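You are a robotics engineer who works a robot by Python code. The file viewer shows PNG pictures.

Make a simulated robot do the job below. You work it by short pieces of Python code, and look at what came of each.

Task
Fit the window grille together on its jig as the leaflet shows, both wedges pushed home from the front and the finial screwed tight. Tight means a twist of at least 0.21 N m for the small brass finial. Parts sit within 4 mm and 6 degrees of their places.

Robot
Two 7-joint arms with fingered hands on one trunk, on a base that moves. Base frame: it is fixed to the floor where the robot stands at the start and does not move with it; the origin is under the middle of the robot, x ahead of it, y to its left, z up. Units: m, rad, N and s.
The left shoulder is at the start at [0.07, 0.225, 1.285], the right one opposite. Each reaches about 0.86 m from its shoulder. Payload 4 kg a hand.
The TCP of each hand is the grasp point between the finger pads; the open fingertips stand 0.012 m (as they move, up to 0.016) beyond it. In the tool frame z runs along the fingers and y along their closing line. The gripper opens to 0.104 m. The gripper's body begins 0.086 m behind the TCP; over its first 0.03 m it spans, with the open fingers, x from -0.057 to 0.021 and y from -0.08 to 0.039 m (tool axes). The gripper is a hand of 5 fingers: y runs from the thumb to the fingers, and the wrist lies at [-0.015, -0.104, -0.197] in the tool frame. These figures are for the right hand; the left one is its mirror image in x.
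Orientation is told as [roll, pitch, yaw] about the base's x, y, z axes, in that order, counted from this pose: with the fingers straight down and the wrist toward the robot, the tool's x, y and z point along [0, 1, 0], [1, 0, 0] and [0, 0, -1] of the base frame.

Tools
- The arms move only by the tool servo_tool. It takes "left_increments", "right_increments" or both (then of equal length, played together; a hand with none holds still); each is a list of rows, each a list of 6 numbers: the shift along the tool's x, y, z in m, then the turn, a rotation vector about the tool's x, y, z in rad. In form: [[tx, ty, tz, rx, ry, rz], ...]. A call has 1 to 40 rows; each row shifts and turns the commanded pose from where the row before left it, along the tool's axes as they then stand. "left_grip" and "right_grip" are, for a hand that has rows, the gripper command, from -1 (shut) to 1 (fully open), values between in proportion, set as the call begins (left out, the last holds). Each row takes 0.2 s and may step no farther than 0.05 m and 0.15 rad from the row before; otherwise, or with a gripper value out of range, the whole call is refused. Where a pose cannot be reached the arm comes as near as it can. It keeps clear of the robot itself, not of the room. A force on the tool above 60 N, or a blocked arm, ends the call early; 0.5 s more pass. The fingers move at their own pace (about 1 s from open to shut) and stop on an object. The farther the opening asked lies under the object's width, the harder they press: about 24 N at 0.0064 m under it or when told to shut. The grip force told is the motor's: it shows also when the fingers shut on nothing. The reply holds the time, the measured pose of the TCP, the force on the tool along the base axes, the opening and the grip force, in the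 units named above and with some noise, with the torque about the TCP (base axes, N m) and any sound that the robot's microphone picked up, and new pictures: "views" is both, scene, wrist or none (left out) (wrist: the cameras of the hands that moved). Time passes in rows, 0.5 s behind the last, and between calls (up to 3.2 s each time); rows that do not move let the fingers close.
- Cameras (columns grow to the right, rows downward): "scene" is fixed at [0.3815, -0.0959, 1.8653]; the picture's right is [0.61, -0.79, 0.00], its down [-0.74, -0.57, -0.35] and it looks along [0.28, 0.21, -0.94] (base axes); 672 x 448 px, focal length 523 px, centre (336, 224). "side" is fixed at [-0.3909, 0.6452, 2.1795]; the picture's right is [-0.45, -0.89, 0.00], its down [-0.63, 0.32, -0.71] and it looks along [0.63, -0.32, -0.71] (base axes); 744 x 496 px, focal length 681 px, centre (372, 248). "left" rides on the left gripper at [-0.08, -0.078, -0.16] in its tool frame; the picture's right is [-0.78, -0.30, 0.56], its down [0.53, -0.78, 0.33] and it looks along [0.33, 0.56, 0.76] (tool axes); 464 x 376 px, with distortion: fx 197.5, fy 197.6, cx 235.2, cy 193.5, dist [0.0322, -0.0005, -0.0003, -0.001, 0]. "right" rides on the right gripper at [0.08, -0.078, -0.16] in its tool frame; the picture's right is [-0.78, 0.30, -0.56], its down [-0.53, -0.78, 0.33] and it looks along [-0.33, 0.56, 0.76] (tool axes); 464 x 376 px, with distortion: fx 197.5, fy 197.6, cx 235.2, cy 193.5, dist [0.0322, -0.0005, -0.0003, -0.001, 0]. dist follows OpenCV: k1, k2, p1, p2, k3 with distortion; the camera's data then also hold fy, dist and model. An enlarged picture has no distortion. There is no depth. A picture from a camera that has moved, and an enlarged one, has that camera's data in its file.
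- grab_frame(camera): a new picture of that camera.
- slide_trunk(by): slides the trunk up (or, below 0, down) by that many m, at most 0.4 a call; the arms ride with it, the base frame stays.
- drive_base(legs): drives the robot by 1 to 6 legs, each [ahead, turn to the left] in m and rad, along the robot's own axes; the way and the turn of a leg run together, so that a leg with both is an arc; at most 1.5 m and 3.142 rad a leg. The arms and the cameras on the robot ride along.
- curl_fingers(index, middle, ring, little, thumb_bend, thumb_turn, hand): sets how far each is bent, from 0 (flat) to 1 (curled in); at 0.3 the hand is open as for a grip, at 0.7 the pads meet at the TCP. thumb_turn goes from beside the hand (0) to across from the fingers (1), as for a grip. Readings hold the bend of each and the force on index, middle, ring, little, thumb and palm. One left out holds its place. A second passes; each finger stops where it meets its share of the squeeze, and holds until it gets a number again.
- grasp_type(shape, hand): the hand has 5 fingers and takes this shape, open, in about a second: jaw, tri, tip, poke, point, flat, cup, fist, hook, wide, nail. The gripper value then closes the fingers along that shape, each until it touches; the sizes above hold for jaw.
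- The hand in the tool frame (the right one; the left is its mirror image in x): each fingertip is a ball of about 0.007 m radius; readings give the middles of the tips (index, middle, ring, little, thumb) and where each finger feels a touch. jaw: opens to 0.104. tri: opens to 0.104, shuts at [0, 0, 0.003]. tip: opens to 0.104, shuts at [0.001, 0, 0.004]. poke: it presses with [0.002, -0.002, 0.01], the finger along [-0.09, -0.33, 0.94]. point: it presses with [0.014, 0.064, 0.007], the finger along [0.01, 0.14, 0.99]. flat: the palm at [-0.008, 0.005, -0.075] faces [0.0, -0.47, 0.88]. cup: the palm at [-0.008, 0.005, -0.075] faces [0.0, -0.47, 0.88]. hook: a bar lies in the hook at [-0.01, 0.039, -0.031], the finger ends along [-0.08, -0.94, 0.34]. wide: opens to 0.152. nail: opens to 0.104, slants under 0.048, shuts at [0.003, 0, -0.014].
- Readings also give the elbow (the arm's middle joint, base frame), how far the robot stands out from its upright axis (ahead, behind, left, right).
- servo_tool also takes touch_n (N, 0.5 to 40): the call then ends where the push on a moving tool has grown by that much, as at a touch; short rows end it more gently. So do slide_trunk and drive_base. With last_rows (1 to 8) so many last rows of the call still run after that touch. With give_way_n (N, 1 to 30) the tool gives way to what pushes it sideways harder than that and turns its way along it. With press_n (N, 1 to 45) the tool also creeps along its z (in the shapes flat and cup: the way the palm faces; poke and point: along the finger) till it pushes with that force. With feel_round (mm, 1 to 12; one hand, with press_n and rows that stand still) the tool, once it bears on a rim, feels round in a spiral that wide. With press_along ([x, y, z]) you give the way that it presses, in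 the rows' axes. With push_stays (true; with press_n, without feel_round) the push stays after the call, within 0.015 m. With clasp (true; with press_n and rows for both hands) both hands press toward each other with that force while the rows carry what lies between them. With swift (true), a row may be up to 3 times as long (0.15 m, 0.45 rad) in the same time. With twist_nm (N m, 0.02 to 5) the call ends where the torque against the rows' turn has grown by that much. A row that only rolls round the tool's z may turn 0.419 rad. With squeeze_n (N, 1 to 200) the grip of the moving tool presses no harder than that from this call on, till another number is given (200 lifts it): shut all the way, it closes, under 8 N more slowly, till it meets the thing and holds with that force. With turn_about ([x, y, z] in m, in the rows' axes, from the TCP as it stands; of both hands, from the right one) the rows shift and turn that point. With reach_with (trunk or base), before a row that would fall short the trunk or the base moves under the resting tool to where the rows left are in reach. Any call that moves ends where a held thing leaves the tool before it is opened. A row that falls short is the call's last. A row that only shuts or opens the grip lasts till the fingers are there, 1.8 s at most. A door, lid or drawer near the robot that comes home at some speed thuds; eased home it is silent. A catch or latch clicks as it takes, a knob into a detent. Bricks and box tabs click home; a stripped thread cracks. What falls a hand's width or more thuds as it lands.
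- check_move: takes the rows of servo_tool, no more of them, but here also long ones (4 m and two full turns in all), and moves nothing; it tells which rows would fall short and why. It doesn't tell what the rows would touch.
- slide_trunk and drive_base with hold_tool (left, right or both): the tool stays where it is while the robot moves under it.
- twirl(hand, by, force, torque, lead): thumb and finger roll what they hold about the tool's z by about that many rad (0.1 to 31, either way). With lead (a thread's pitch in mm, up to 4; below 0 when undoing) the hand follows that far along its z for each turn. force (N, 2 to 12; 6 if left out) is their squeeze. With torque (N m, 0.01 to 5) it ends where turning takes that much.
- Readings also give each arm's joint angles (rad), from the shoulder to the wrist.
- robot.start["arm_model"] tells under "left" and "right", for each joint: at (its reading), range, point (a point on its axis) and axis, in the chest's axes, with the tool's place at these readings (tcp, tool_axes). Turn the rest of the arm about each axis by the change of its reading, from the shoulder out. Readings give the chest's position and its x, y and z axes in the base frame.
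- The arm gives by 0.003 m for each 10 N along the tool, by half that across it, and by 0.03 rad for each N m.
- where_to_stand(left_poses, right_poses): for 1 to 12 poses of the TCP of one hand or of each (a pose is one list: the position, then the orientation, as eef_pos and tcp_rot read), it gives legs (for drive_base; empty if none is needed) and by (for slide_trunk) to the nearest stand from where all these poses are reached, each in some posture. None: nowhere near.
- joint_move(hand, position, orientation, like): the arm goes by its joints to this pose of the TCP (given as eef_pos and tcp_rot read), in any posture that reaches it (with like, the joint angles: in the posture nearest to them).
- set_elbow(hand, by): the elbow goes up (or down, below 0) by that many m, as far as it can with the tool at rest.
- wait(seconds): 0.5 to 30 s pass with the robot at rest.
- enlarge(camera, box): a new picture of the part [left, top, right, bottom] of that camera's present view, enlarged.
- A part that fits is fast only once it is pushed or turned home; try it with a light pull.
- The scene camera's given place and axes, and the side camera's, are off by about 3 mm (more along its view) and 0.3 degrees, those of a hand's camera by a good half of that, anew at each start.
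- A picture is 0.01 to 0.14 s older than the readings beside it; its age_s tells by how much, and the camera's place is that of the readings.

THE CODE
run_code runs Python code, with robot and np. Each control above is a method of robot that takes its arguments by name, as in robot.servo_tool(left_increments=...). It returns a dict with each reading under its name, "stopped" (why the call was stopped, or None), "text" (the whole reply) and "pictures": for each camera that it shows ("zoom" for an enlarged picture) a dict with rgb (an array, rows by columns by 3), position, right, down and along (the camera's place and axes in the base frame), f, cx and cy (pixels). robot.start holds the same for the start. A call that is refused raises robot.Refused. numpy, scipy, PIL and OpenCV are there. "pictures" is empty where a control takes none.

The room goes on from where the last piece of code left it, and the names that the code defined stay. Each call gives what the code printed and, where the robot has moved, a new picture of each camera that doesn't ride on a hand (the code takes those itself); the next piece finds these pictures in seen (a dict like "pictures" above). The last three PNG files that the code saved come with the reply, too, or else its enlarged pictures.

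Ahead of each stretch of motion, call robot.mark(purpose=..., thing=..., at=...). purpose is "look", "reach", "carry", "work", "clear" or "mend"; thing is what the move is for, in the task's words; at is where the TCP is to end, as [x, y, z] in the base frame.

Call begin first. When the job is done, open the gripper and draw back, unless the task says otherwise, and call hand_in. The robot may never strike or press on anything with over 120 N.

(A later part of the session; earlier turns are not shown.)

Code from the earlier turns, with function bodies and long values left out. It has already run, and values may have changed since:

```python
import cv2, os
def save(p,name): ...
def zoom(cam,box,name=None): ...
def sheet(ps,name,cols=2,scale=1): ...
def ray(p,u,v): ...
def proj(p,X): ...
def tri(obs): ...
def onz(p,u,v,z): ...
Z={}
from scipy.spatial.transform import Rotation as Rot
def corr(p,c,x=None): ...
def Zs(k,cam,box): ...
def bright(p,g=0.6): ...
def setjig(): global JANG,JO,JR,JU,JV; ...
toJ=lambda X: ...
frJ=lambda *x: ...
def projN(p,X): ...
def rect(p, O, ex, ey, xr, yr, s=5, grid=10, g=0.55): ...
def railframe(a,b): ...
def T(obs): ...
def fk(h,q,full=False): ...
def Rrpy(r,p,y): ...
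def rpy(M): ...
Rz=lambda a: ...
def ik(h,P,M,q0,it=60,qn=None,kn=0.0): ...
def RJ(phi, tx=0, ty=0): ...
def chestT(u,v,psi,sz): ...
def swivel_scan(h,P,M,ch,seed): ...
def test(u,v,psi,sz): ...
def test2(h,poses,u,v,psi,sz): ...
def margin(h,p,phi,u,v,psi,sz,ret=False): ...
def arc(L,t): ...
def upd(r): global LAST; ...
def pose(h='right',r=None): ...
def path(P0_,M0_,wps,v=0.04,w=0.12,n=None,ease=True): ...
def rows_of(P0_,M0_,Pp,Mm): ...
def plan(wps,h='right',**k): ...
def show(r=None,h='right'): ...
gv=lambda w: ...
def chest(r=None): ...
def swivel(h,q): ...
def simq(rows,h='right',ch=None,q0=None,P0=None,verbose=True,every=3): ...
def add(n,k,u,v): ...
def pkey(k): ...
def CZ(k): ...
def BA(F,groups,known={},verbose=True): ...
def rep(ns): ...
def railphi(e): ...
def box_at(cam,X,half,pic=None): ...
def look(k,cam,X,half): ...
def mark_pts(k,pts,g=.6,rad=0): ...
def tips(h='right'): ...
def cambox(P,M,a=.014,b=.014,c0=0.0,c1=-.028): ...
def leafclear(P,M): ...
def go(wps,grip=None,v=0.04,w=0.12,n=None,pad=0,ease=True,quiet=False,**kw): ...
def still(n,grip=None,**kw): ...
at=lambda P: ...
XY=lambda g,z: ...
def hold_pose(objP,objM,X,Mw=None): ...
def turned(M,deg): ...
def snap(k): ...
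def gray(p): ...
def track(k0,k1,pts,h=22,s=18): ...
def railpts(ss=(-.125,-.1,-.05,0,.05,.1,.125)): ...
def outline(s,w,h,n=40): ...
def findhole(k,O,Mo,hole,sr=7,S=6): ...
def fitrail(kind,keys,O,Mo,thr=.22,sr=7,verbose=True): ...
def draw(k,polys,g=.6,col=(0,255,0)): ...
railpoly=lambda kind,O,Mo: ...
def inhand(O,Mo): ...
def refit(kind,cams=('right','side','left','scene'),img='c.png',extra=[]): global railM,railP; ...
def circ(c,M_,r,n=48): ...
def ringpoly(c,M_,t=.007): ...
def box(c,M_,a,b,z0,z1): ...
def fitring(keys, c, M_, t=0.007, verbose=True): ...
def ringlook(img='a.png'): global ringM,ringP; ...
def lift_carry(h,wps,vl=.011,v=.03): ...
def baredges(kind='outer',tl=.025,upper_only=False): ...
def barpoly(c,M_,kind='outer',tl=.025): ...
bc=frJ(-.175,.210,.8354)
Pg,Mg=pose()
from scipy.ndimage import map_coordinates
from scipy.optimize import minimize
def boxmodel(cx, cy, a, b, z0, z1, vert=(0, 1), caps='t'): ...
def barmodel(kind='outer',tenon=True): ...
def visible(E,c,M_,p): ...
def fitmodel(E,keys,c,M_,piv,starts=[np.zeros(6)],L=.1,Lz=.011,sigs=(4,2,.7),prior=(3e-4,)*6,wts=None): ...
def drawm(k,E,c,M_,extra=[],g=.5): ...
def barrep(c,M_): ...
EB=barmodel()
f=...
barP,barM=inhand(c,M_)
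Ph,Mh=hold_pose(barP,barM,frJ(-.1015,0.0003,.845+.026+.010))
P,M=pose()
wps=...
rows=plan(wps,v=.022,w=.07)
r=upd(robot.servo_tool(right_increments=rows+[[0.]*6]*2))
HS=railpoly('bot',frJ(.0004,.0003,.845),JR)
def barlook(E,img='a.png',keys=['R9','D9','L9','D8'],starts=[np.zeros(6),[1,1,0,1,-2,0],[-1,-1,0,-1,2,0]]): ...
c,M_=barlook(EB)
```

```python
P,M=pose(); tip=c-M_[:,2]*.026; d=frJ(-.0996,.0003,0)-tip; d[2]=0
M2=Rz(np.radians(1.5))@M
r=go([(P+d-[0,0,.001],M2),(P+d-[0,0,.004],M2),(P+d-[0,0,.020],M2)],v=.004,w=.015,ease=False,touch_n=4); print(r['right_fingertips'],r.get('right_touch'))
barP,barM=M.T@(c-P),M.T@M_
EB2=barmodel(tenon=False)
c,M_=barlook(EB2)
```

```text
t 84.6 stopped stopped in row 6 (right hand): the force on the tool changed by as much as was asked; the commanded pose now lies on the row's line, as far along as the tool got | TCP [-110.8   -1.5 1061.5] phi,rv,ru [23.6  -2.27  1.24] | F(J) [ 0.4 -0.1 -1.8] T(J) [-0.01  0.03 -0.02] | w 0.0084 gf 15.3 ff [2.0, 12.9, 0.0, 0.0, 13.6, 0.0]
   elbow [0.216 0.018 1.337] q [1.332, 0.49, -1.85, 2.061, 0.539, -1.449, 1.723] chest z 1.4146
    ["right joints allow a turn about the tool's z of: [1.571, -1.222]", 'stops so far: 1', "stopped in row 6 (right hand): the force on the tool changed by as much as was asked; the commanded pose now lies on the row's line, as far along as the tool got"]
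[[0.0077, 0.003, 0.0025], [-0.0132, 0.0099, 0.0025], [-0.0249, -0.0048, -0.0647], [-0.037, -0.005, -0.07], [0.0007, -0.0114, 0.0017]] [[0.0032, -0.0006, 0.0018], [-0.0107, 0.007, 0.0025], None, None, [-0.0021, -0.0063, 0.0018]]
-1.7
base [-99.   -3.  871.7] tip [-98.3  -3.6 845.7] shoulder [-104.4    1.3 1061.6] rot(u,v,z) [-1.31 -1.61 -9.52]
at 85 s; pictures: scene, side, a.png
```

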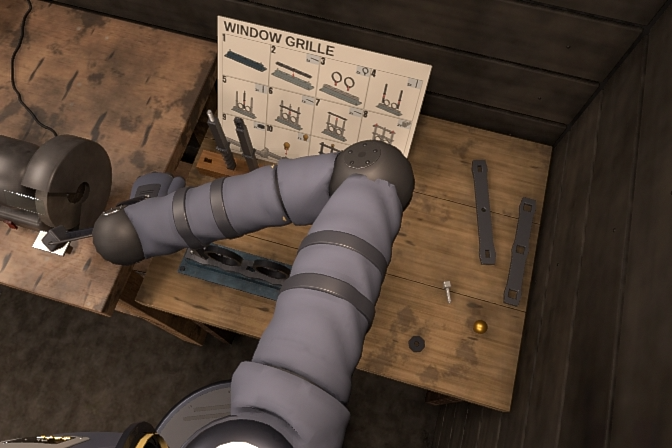

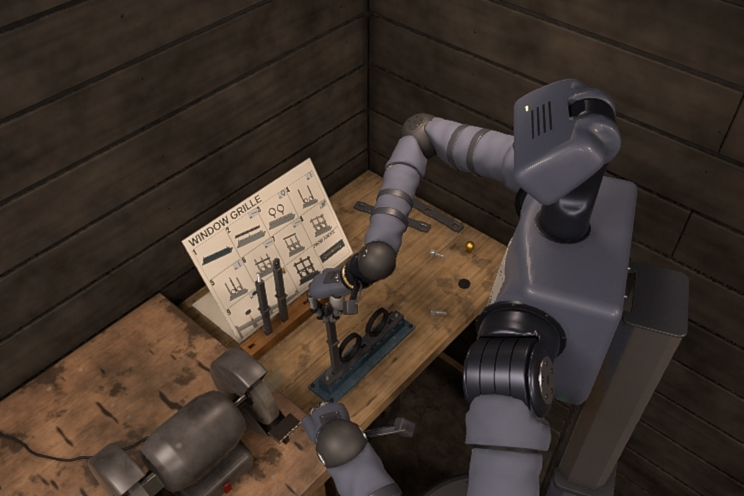

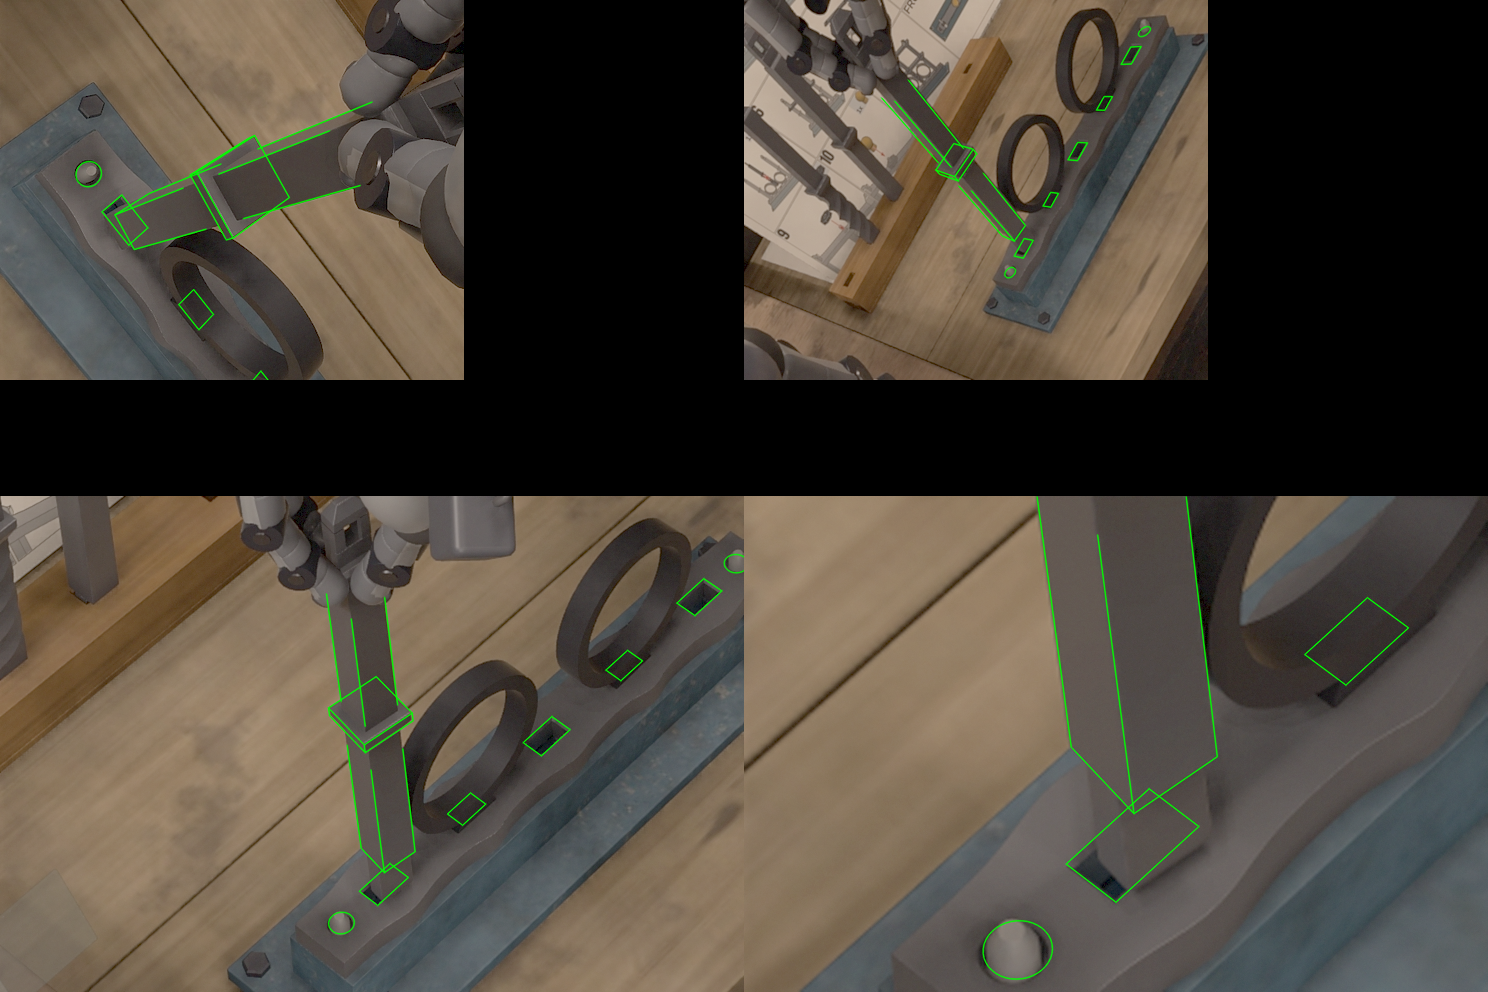

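```python
barP,barM=inhand(c,M_); P,M=pose()
Ph,Mh=hold_pose(barP,barM,frJ(-.0996,0.0003,.8745))
robot.mark(purpose='mend',thing='left outer bar',at=at(Ph))
r=go([(P+[0,0,.0025],M),(Ph,Mh)],v=.003,w=.045,ease=False,pad=1); print(r['right_fingertips'],r.get('right_touch'))
c,M_=barlook(EB)
```

```text
t 86.3 stopped None | TCP [-104.4   -4.4 1063.8] phi,rv,ru [33.29  0.16  2.64] | F(J) [-1.1 -0.3 -3.6] T(J) [0.01 0.01 0.  ] | w 0.0056 gf 16.0 ff [4.4, 14.5, 0.0, 0.1, 13.3, 0.0]
   elbow [0.245 0.017 1.344] q [1.344, 0.576, -1.883, 2.124, 0.457, -1.304, 1.616] chest z 1.4146
    ["right joints allow a turn about the tool's z of: [1.571, -1.047]", 'stops so far: 1']
[[0.0069, 0.0016, 0.0012], [-0.0052, 0.012, 0.0044], [-0.0249, -0.0048, -0.0647], [-0.037, -0.005, -0.07], [-0.0023, -0.0135, 0.0027]] [[0.003, 0.0022, 0.0023], [-0.0035, 0.0082, 0.0038], None, None, [-0.0029, -0.0081, 0.0033]]
-1.58
base [-107.9   -8.5  875.7] tip [-108.8   -9.4  849.7] shoulder [-101.4   -1.9 1065.4] rot(u,v,z) [-1.99  1.97 31.9 ]
at 86 s; pictures: scene, side, a.png
```

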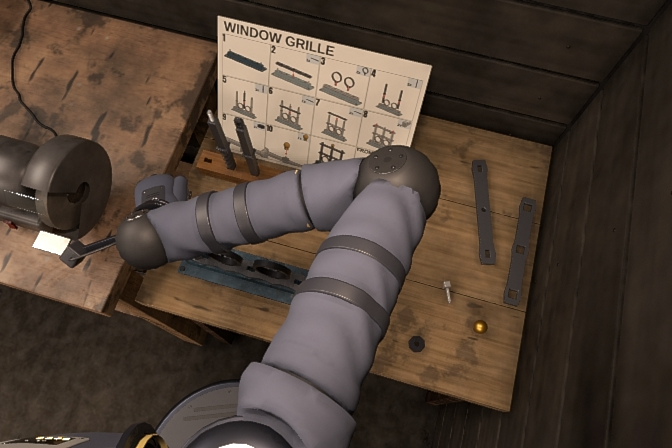

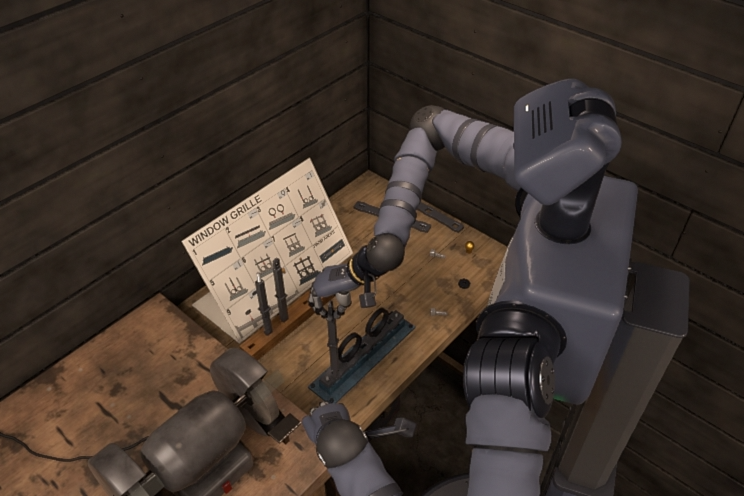

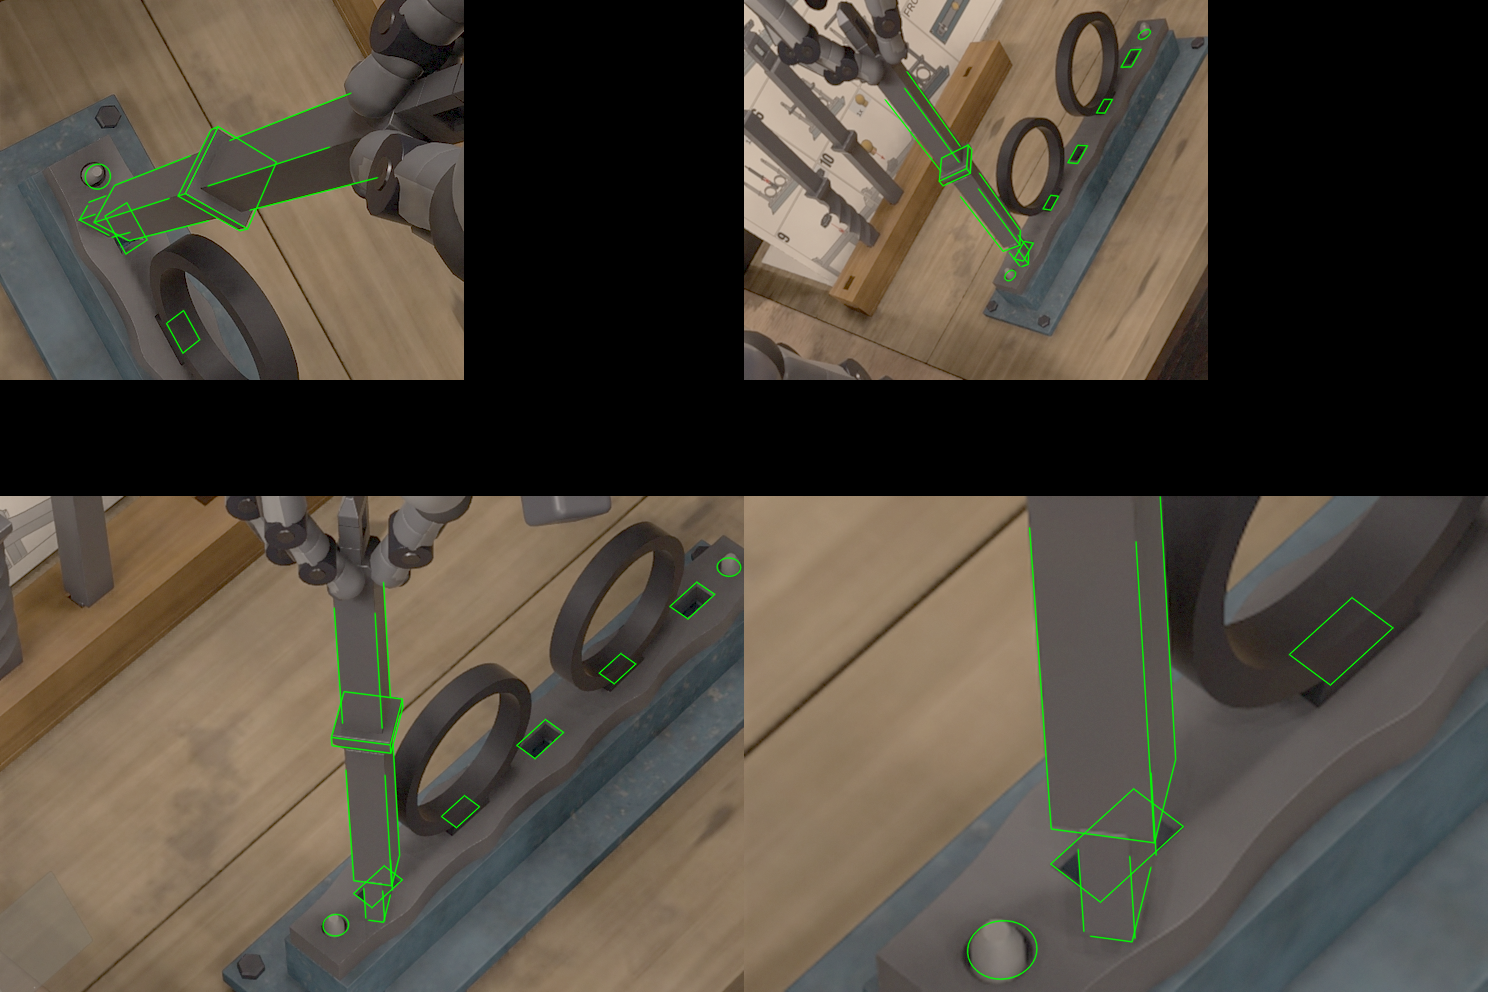

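```python
barP,barM=inhand(c,M_); P,M=pose()
Ph,Mh=hold_pose(barP,barM,frJ(-.0998,0.0003,.8755))
r=go([(Ph,Mh)],v=.003,w=.08,pad=1); print(r['right_fingertips'],r.get('right_touch'))
c,M_=barlook(EB,starts=[np.zeros(6),[0,0,0,0,0,3],[0,0,0,0,0,-3]])
```

```text
t 88.4 stopped None | TCP [-102.9   -0.1 1063.5] phi,rv,ru [ 1.29 -4.29  3.13] | F(J) [ 0.5  0.  -4. ] T(J) [-0.    0.02 -0.02] | w 0.0067 gf 15.9 ff [3.6, 14.6, 0.1, 0.1, 13.6, 0.0]
   elbow [0.177 0.012 1.31 ] q [1.25, 0.37, -1.775, 1.984, 0.567, -1.789, 1.997] chest z 1.4173
    ["right joints allow a turn about the tool's z of: [1.047, -1.571]", 'stops so far: 1']
[[0.0083, 0.0044, 0.0021], [-0.0058, 0.0105, 0.003], [-0.0249, -0.0048, -0.0647], [-0.037, -0.005, -0.07], [0.002, -0.0128, 0.0037]] [[0.0035, 0.0036, 0.0026], [-0.005, 0.0069, 0.0039], None, None, [0.0, -0.0079, 0.0028]]
-1.71
base [-98.9   5.3 875.9] tip [-98.6   6.4 849.9] shoulder [-100.8   -2.5 1065.7] rot(u,v,z) [  2.36  -0.57 -19.93]
at 88 s; pictures: scene, side, a.png
```

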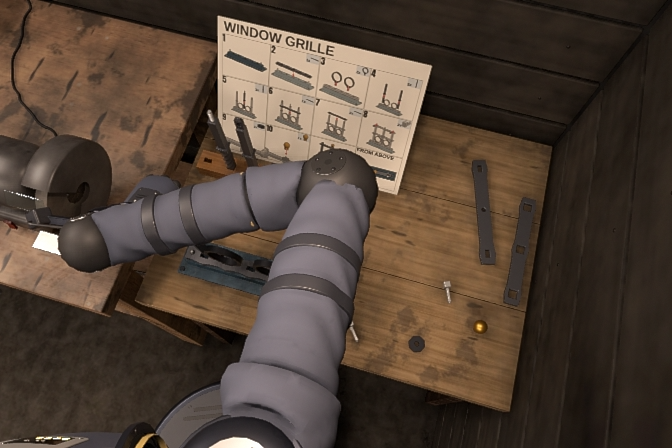

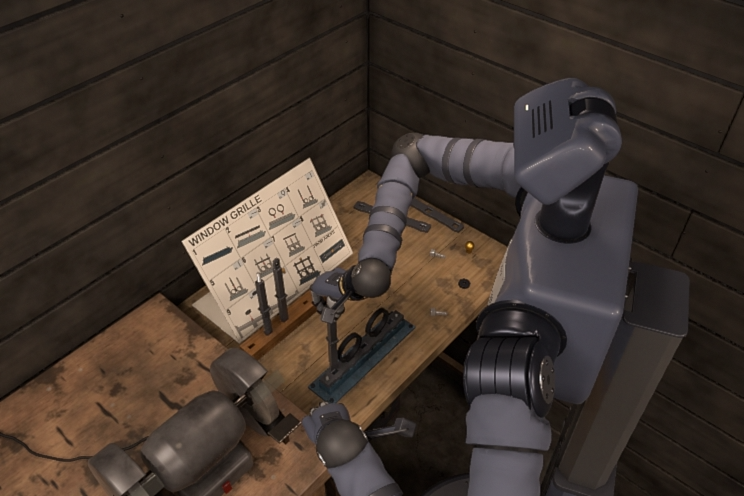

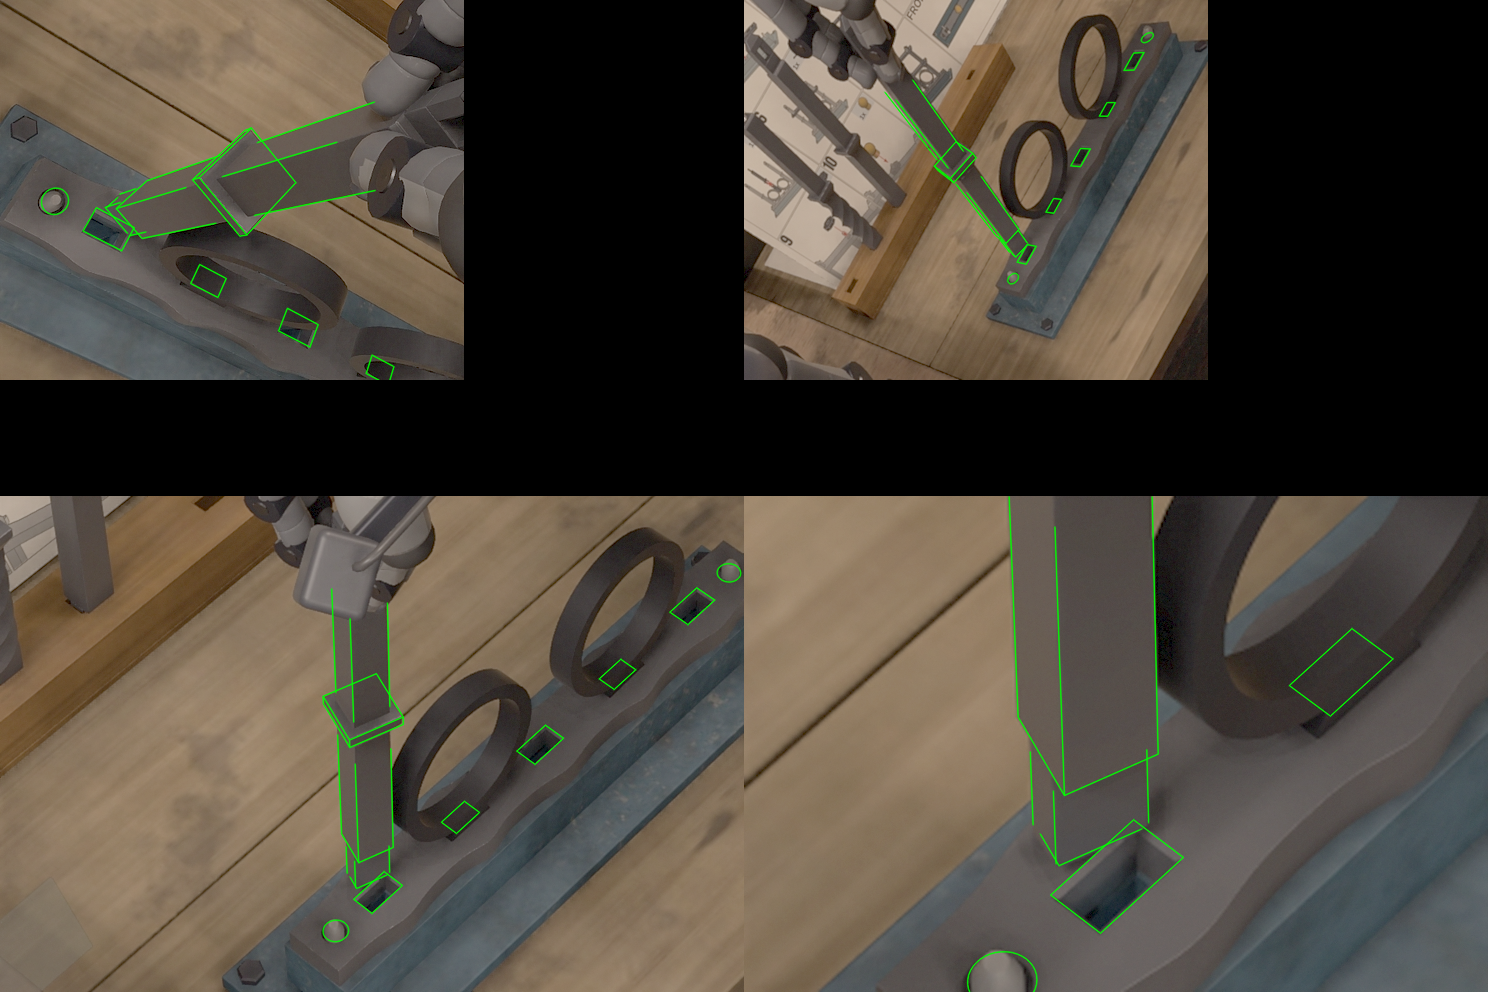

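```python
barP,barM=inhand(c,M_); P,M=pose()
Ph,Mh=hold_pose(barP,barM,frJ(-.0998,0.0003,.875))
r=go([(Ph,Mh)],v=.003,w=.07,pad=2,squeeze_n=9); print(r['right_fingertips'],r.get('right_touch'))
c,M_=barlook(EB,starts=[np.zeros(6),[0,0,0,0,0,3],[0,0,0,0,0,-3]],img=None)
sheet([drawm(k,EB,c,M_,HS) for k in ['R9','D8']],'a.png')
```

```text
t 90.5 stopped None | TCP [-103.5    3.1 1062.5] phi,rv,ru [21.37 -3.07  2.06] | F(J) [ 0.5  0.  -3.8] T(J) [-0.01  0.05  0.01] | w 0.0074 gf 8.9 ff [0.6, 8.8, 0.0, 0.0, 8.4, 0.1]
   elbow [0.217 0.018 1.336] q [1.316, 0.497, -1.833, 2.066, 0.529, -1.497, 1.73] chest z 1.4147
    ["right joints allow a turn about the tool's z of: [1.396, -1.222]", 'stops so far: 1']
[[0.0083, 0.0032, 0.0028], [-0.0079, 0.0108, 0.0041], [-0.0249, -0.0048, -0.0647], [-0.037, -0.005, -0.07], [0.0014, -0.0137, 0.0037]] [[0.0032, 0.0021, 0.0026], [-0.0061, 0.0076, 0.0046], None, None, [-0.0008, -0.0076, 0.0031]]
-1.6
base [-100.3    2.8  871.7] tip [-100.6    2.7  845.7] shoulder [ -98.     3.8 1061.7] rot(u,v,z) [-0.3   0.7   2.09]
at 91 s; pictures: scene, side, a.png
```

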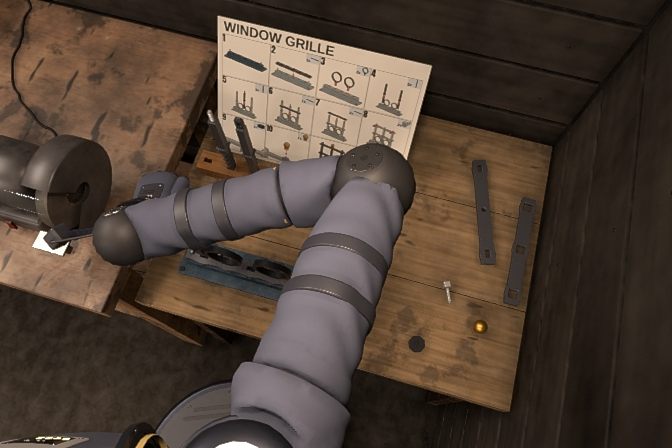

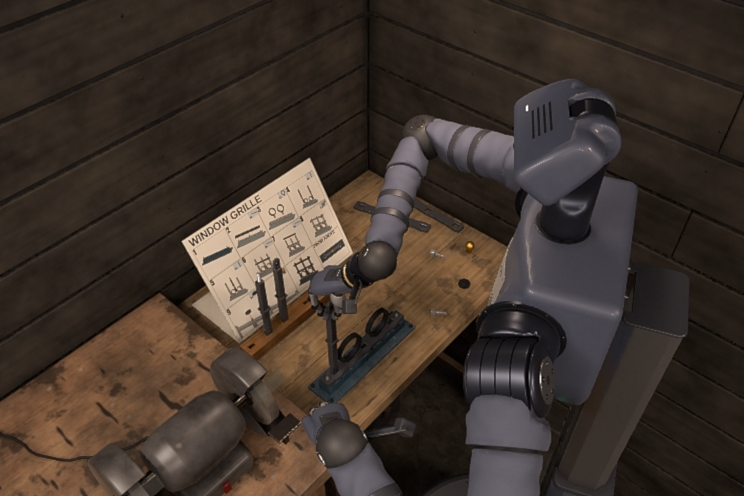

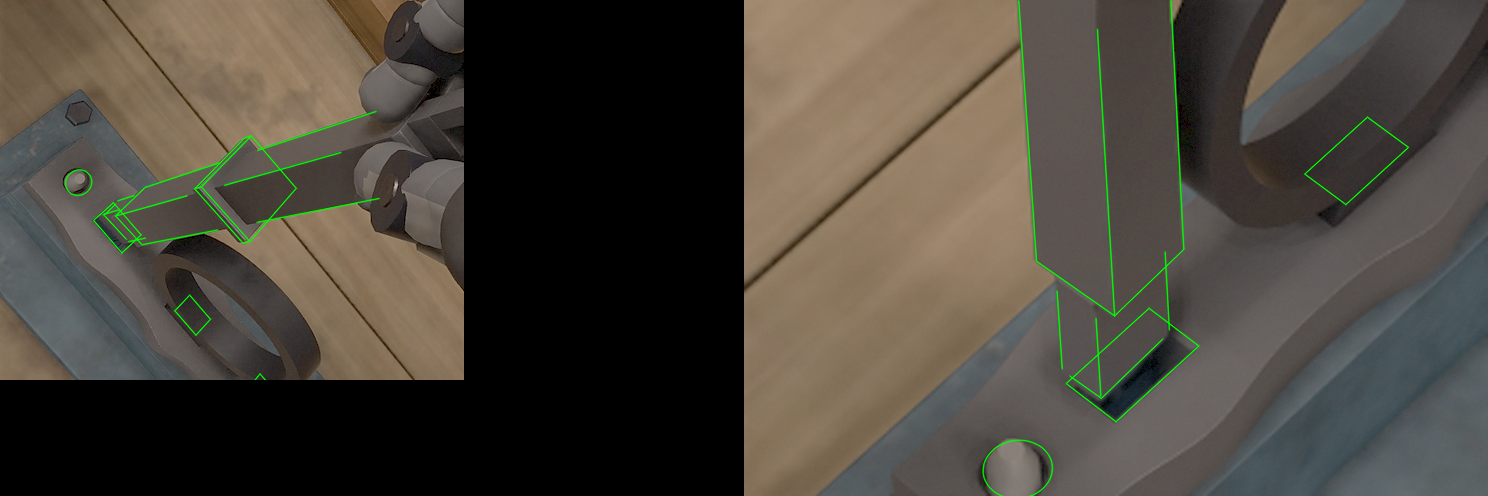

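```python
barP,barM=inhand(c,M_); P,M=pose(); d=0.0008*JU-0.0028*JV
robot.mark(purpose='carry',thing='left outer bar',at=at(P+d-[0,0,.027]))
r=go([(P+d+[0,0,.0008],M)],n=2,ease=False,pad=1,quiet=True)
P,M=pose()
r=go([(P-[0,0,.032],M)],v=.004,ease=False,touch_n=6); print(r['right_fingertips'],r.get('right_touch'))
c,M_=barlook(EB2,img=None)
sheet([drawm(k,EB2,c,M_,HS) for k in ['R9','D8']],'a.png')
```

```text
t 93.5 stopped None | TCP [-103.1   -0.  1034.4] phi,rv,ru [21.2  -3.03  2.16] | F(J) [-0.  -0.3  1.1] T(J) [0.03 0.02 0.  ] | w 0.008 gf 8.9 ff [0.3, 8.3, 0.0, 0.0, 8.6, 0.0]
   elbow [0.216 0.013 1.319] q [1.269, 0.485, -1.871, 2.023, 0.466, -1.463, 1.754] chest z 1.4137
    ["right joints allow a turn about the tool's z of: [1.571, -1.222]", 'stops so far: 1']
[[0.0083, 0.0035, 0.0017], [-0.0104, 0.0115, 0.0036], [-0.0249, -0.0048, -0.0647], [-0.037, -0.005, -0.07], [0.0006, -0.0127, 0.0026]] [[0.0024, 0.0004, 0.0015], [-0.0081, 0.0066, 0.0042], None, None, [-0.0021, -0.0074, 0.0034]]
-1.71
base [-99.8  -0.3 846.2] tip [-100.1   -0.3  820.2] shoulder [ -97.9   -0.1 1036.2] rot(u,v,z) [-0.04  0.58 -1.65]
at 93 s; pictures: scene, side, a.png
```

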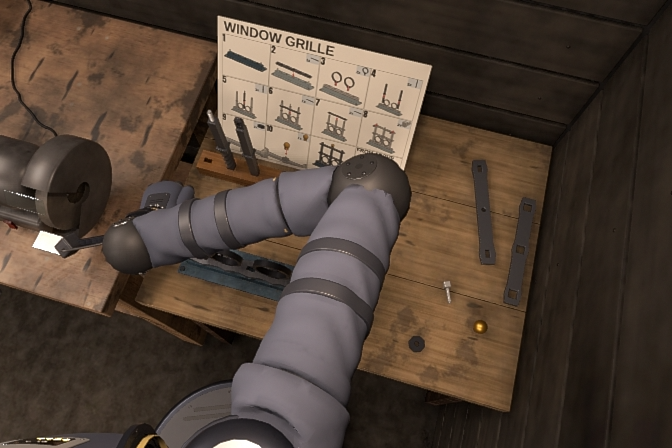

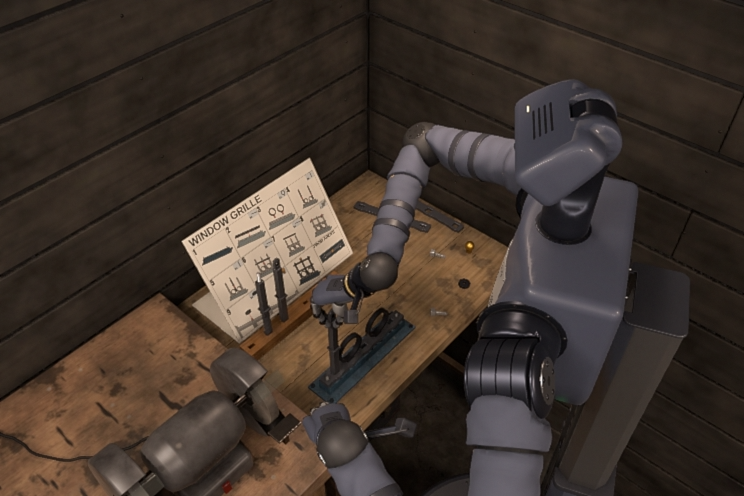

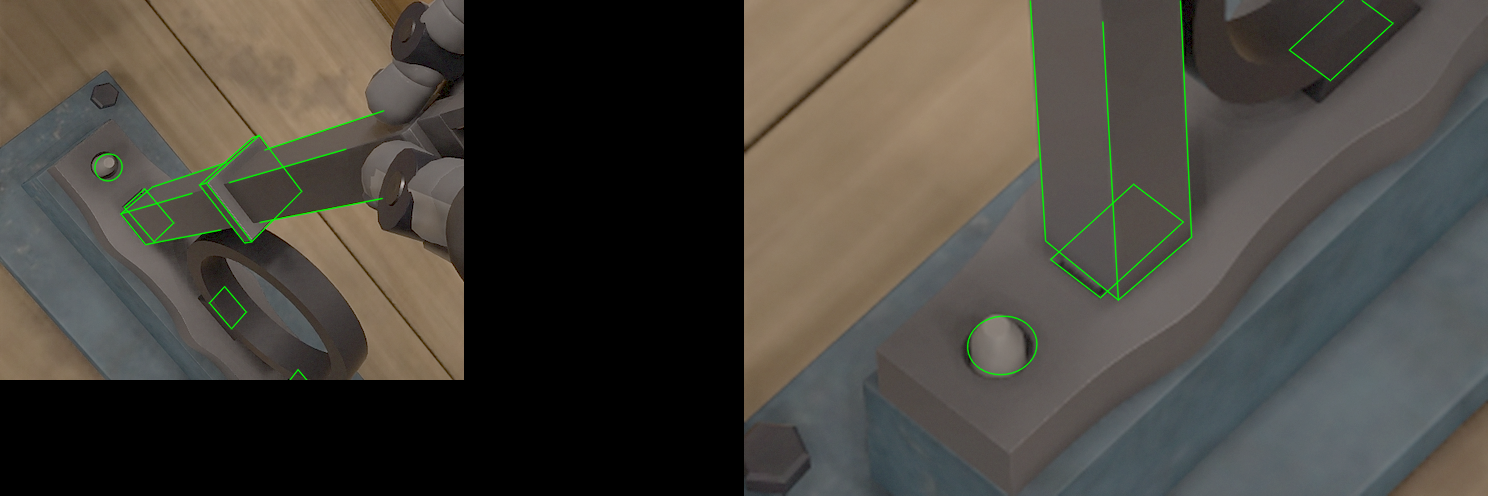

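```python
P,M=pose()
robot.mark(purpose='clear',thing='left outer bar',at=at(P+[0,0,.055]))
r=still(2,grip=gv(.040))
r=go([(P+[0,0,.056]-.002*JU,M)],v=.02,ease=False)
bc=frJ(-.065,.210,.8354); MR=RJ(0,0,25); TIPC=np.array([.001,-.001,.004])
g=bc+[0,0,.175]-MR@TIPC
robot.mark(purpose='reach',thing='right outer bar',at=at(g))
r=upd(robot.grasp_type(shape='tip',hand='right')); print(r['right_fingertips'])
wps=[(frJ(-.075,.12,1.095),RJ(8,0,15)),(XY(g,1.085)-.004*JV+.004*JU,MR),(XY(g,1.055)+.002*JU,MR),(g,MR)]
rows=plan(wps,v=.03); o=simq(rows,every=4)
r=upd(robot.servo_tool(right_increments=rows+[[0.]*6],right_grip=gv(.036))); show(r); print(r['right_fingertips'],[toJ(t).round(4) for t in tips()])
look('R9','right',bc+[0,0,.17],60); look('D9','side',bc+[0,0,.19],30); look('L9','left',bc+[0,0,.19],30); look('D8','side',frJ(-.1,0,.95),70)
c1,M1,f=fitmodel(EB2,['D8'],frJ(-.0996,.0003,.845),JR,[0,0,0],prior=(1e-2,1e-2,1e-3,1e-4,1e-4,1e-3)); barrep(c1,M1)
sheet([drawm(k,EB2,bc,JR,[t+outline(0,2,None) for t in tips()]) for k in ['R9','L9','D9']]+[drawm('D8',EB2,c1,M1)],'a.png')
```

```text
t 96.0 stopped None | TCP [-103.4    0.3 1034.7] phi,rv,ru [21.32 -3.22  1.99] | F(J) [0.  0.1 0.4] T(J) [-0.01  0.04 -0.02] | w 0.0403 gf 0.1 ff [0.0, 0.0, 0.1, 0.0, 0.1, 0.1]
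   elbow [0.216 0.013 1.319] q [1.271, 0.483, -1.868, 2.023, 0.469, -1.464, 1.752] chest z 1.4136
    ["right joints allow a turn about the tool's z of: [1.571, -1.222]", 'stops so far: 1']
t 97.0 stopped None | TCP [-103.    -0.5 1087.8] phi,rv,ru [21.32 -3.22  1.99] | F(J) [ 0.1  0.5 -0.8] T(J) [ 0.01 -0.    0.  ] | w 0.0403 gf 0.0 ff [0.0, 0.0, 0.1, 0.1, 0.1, 0.0]
   elbow [0.219 0.022 1.344] q [1.356, 0.501, -1.798, 2.108, 0.585, -1.539, 1.719] chest z 1.4145
    ["right joints allow a turn about the tool's z of: [1.396, -1.222]", 'stops so far: 1']
[[-0.0003, 0.0564, 0.0032], [-0.0087, -0.003, -0.0429], [-0.0248, -0.0071, -0.0562], [-0.0359, -0.0083, -0.0625], [-0.0005, -0.0574, 0.0019]]
   0 tcp [-0.101  0.008  1.089] elb [0.226 0.02  1.348] umax 0.243 sw 91 q [ 1.36  0.53 -1.79  2.1   0.59 -1.51  1.72] err 0.0
   4 tcp [-0.077  0.11   1.095] elb [0.303 0.004 1.35 ] umax 0.308 sw 92 q [ 1.32  0.77 -1.69  1.94  0.61 -1.14  1.73] err 0.0
   8 tcp [-0.059  0.21   1.073] elb [ 0.315 -0.005  1.334] umax 0.318 sw 92 q [ 1.24  0.8  -1.62  1.63  0.62 -0.82  1.77] err 0.0
   11 tcp [-0.062  0.211  1.014] elb [ 0.298 -0.008  1.304] umax 0.303 sw 93 q [ 1.13  0.73 -1.63  1.51  0.5  -0.73  1.83] err 0.0
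t 100.7 stopped None | TCP [ -62.2  210.4 1014.8] phi,rv,ru [-0.22 25.04  0.32] | F(J) [1.1 0.6 0.1] T(J) [-0.04 -0.01  0.03] | w 0.0371 gf 0.0 ff [0.0, 0.1, 0.1, 0.0, 0.0, 0.1]
   elbow [ 0.3   -0.012  1.302] q [1.136, 0.737, -1.63, 1.518, 0.503, -0.738, 1.827] chest z 1.4103
    ["right joints allow a turn about the tool's z of: [2.094, -2.094]", 'stops so far: 1']
[[0.0, 0.0248, 0.0045], [-0.0091, -0.0041, -0.0476], [-0.0244, -0.007, -0.0546], [-0.0359, -0.0083, -0.0625], [0.0002, -0.0245, 0.0029]] [array([-0.064 ,  0.2352,  1.0108]), array([-0.0338,  0.206 ,  1.0541]), array([-0.017 ,  0.2031,  1.0539]), array([-0.0032,  0.2017,  1.0562]), array([-0.0637,  0.1859,  1.0122])]
base [-99.6   0.2 845. ] tip [-99.6   0.3 819. ] shoulder [ -99.3   -0.3 1035. ] rot(u,v,z) [ 0.15  0.09 -1.37]
at 101 s; pictures: scene, side, a.png
```

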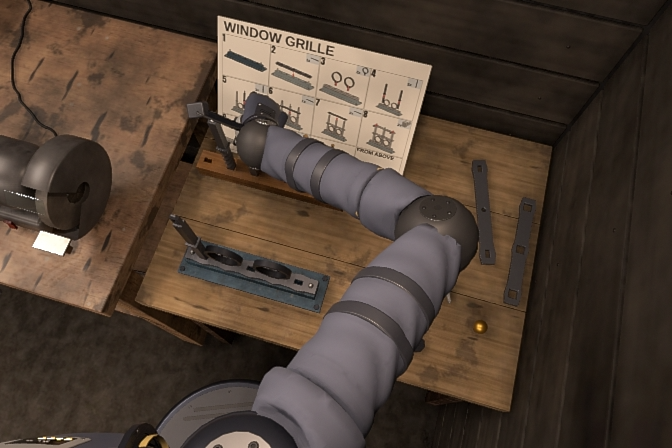

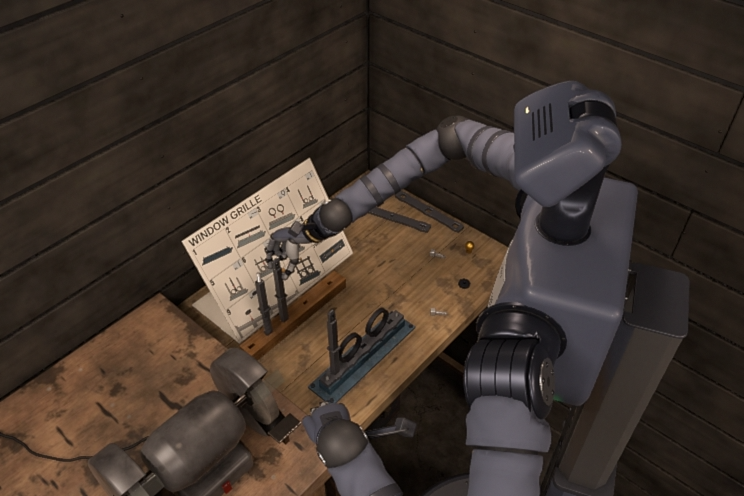

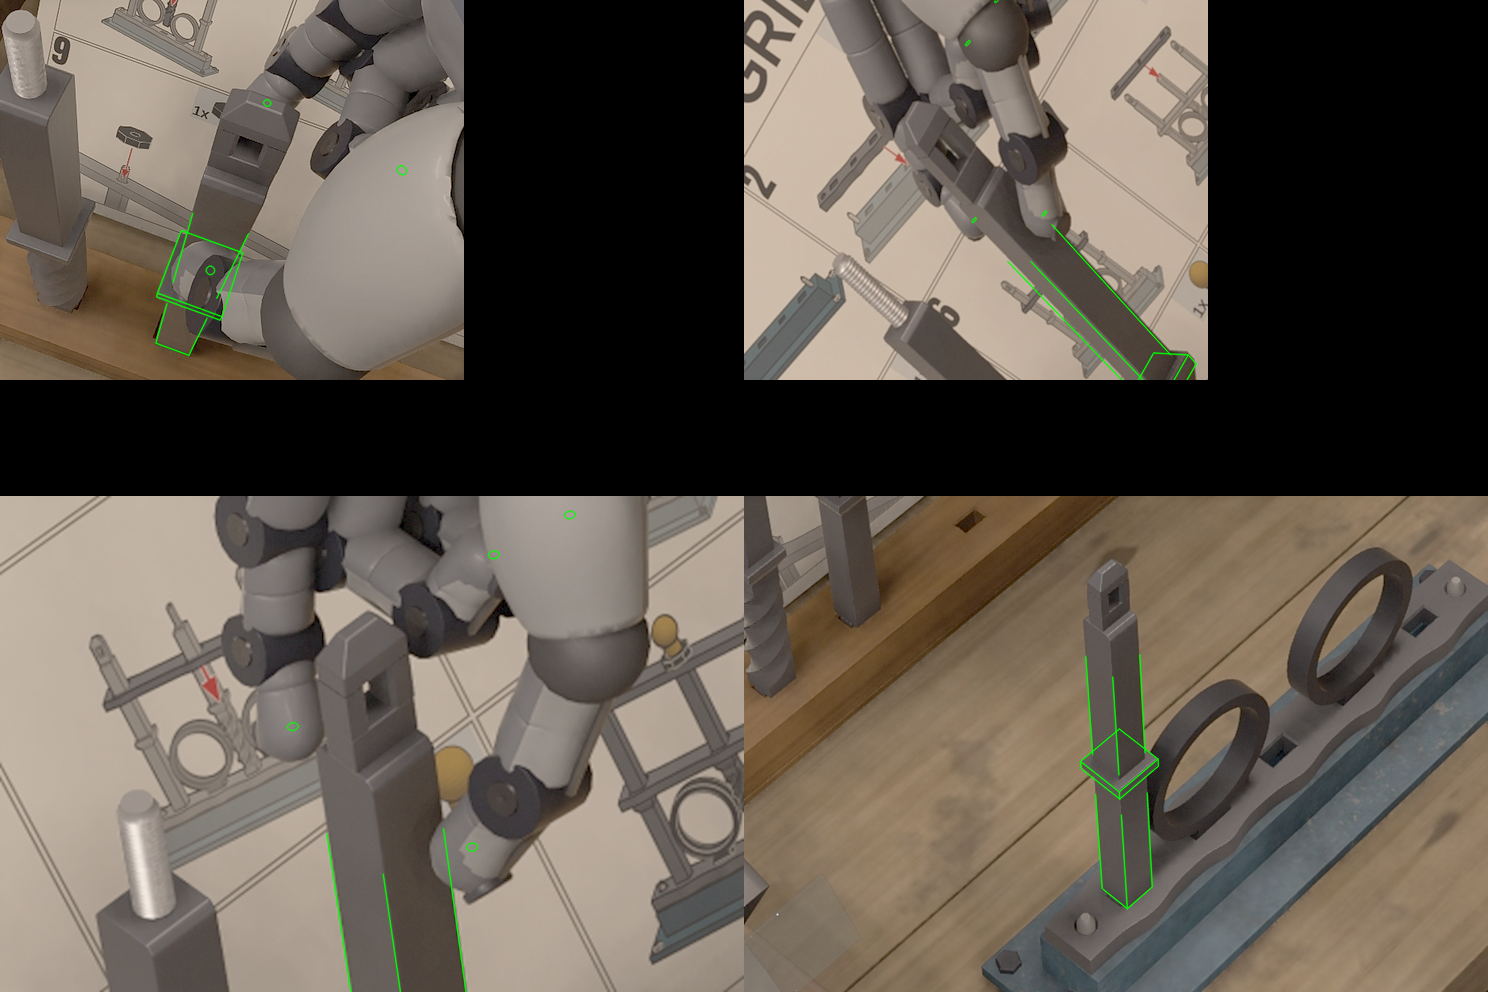

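```python
P,M=pose()
r=go([(P-.0007*JU+.0005*JV,M)],n=1,ease=False,pad=6,grip=-1,squeeze_n=11); print(r['right_fingertips'],r.get('right_touch'))
if r['right_finger forces'][4]<8: r=upd(robot.wait(seconds=.5)); show(r)
assert min(r['right_finger forces'][0],r['right_finger forces'][4])>7
Pg,Mg=pose(); barP,barM=inhand(bc,JR)
robot.mark(purpose='carry',thing='right outer bar',at=at(frJ(.103,0,1.024)))
r=go([(Pg+[0,0,.044],Mg)],v=.010,pad=2); print(r['right_fingertips'],r.get('right_touch'))
c,M_=barlook(EB,starts=[np.zeros(6),[0,0,0,0,0,3],[0,0,0,0,0,-3]],img=None)
sheet([drawm(k,EB,c,M_) for k in ['R9','D9']],'a.png')
```

```text
t 103.5 stopped None | TCP [ -63.8  210.5 1014.6] phi,rv,ru [-0.16 24.98  0.24] | F(J) [-0.6 -0.3 -0.2] T(J) [ 0.01 -0.    0.  ] | w 0.0136 gf 11.1 ff [9.4, 0.0, 0.0, 0.1, 9.5, 0.0]
   elbow [ 0.298 -0.008  1.301] q [1.134, 0.735, -1.628, 1.517, 0.501, -0.738, 1.829] chest z 1.4103
    ["right joints allow a turn about the tool's z of: [2.094, -2.094]", 'stops so far: 1']
[[0.0009, 0.0106, 0.0041], [-0.0089, -0.0028, -0.0583], [-0.0258, -0.0057, -0.0647], [-0.0364, -0.0061, -0.0696], [-0.0001, -0.014, 0.0025]] [[0.0009, 0.0068, 0.0039], None, None, None, [-0.0006, -0.0084, 0.0018]]
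t 105.4 stopped None | TCP [ -61.8  211.6 1058.2] phi,rv,ru [-0.29 24.92  0.35] | F(J) [-1.6 -0.9 -4.2] T(J) [0.04 0.01 0.  ] | w 0.0133 gf 10.8 ff [8.8, 0.0, 0.0, 0.0, 8.9, 0.0]
   elbow [ 0.31  -0.006  1.322] q [1.211, 0.777, -1.62, 1.602, 0.585, -0.806, 1.784] chest z 1.4133
    ["right joints allow a turn about the tool's z of: [2.269, -2.269]", 'stops so far: 1']
[[0.0006, 0.0119, 0.0037], [-0.0097, -0.0025, -0.0579], [-0.0249, -0.0055, -0.0656], [-0.0376, -0.0053, -0.0701], [-0.0001, -0.014, 0.0025]] [[0.0002, 0.0066, 0.0038], None, None, None, [-0.0005, -0.009, 0.002]]
-1.67
base [-67.5 206.9 882.7] tip [-67.8 206.7 856.7] shoulder [ -65.4  208.3 1072.7] rot(u,v,z) [-0.42  0.63  0.53]
at 105 s; pictures: scene, side, a.png
```

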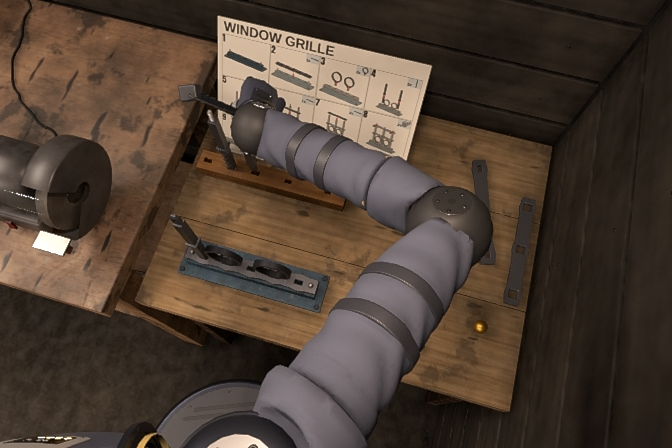

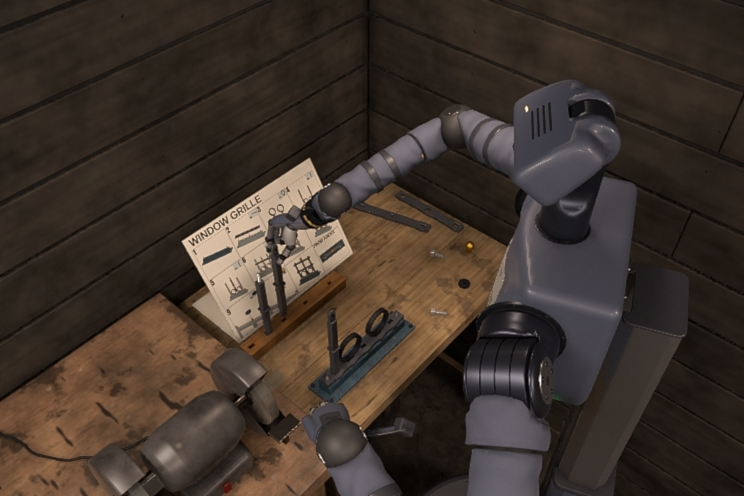

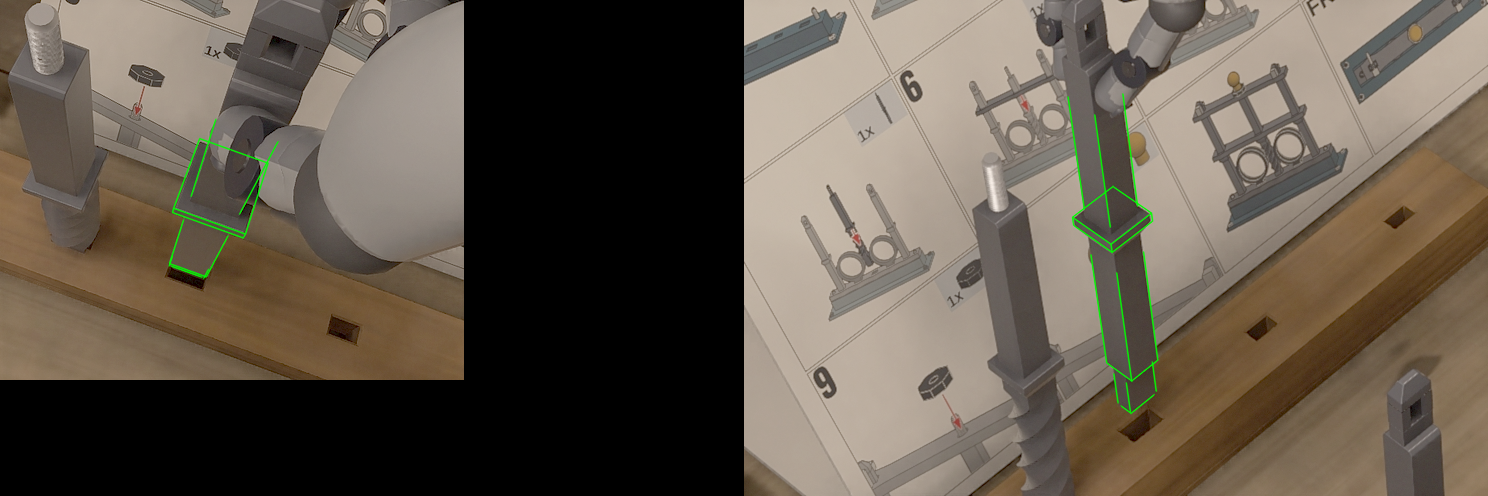

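```python
Ph,Mh=hold_pose(barP,barM,frJ(.1025,0.0003,.845+.026+.008))
P,M=pose()
wps=[(P+[0,0,.004]-.03*JV+.03*JU,Mh),(Ph+[0,0,.008]+.075*JV-.01*JU,Mh),(Ph+[0,0,.002]+.018*JV+.004*JU,Mh),(Ph,Mh)]
rows=plan(wps,v=.024,w=.07); o=simq(rows,every=2); print(robot.check_move(right_increments=rows)['text'])
```

```text
0 tcp [-0.057  0.207  1.059] elb [ 0.315 -0.007  1.325] umax 0.319 sw 92 q [ 1.21  0.8  -1.62  1.63  0.57 -0.81  1.79] err 0.0001
   2 tcp [-0.028  0.178  1.062] elb [ 0.349 -0.021  1.33 ] umax 0.353 sw 93 q [ 1.18  0.91 -1.62  1.78  0.52 -0.84  1.84] err 0.0
   4 tcp [0.012 0.149 1.064] elb [ 0.389 -0.045  1.338] umax 0.393 sw 95 q [ 1.15  1.05 -1.63  1.93  0.46 -0.84  1.87] err 0.0
   6 tcp [0.054 0.121 1.066] elb [ 0.426 -0.074  1.35 ] umax 0.432 sw 98 q [ 1.11  1.2  -1.64  2.06  0.4  -0.81  1.9 ] err 0.0
   8 tcp [0.086 0.089 1.066] elb [ 0.454 -0.103  1.363] umax 0.461 sw 102 q [ 1.07  1.32 -1.65  2.17  0.32 -0.78  1.94] err 0.0
   10 tcp [0.103 0.048 1.064] elb [ 0.471 -0.126  1.372] umax 0.48 sw 105 q [ 1.    1.41 -1.67  2.29  0.19 -0.8   2.03] err 0.0
   12 tcp [0.106 0.008 1.059] elb [ 0.477 -0.135  1.373] umax 0.488 sw 108 q [ 0.93  1.44 -1.71  2.39  0.04 -0.86  2.13] err 0.0
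   13 tcp [0.104 0.001 1.058] elb [ 0.476 -0.134  1.371] umax 0.488 sw 108 q [ 0.92  1.43 -1.72  2.4   0.01 -0.89  2.15] err 0.0
every row is in reach
right fingertips at the last pose, as now bent (base frame): [[0.554, 0.125, 1.055], [0.554, 0.087, 1.107], [0.558, 0.07, 1.106], [0.563, 0.058, 1.106], [0.531, 0.114, 1.056]]
at 105 s; pictures: scene, side
```

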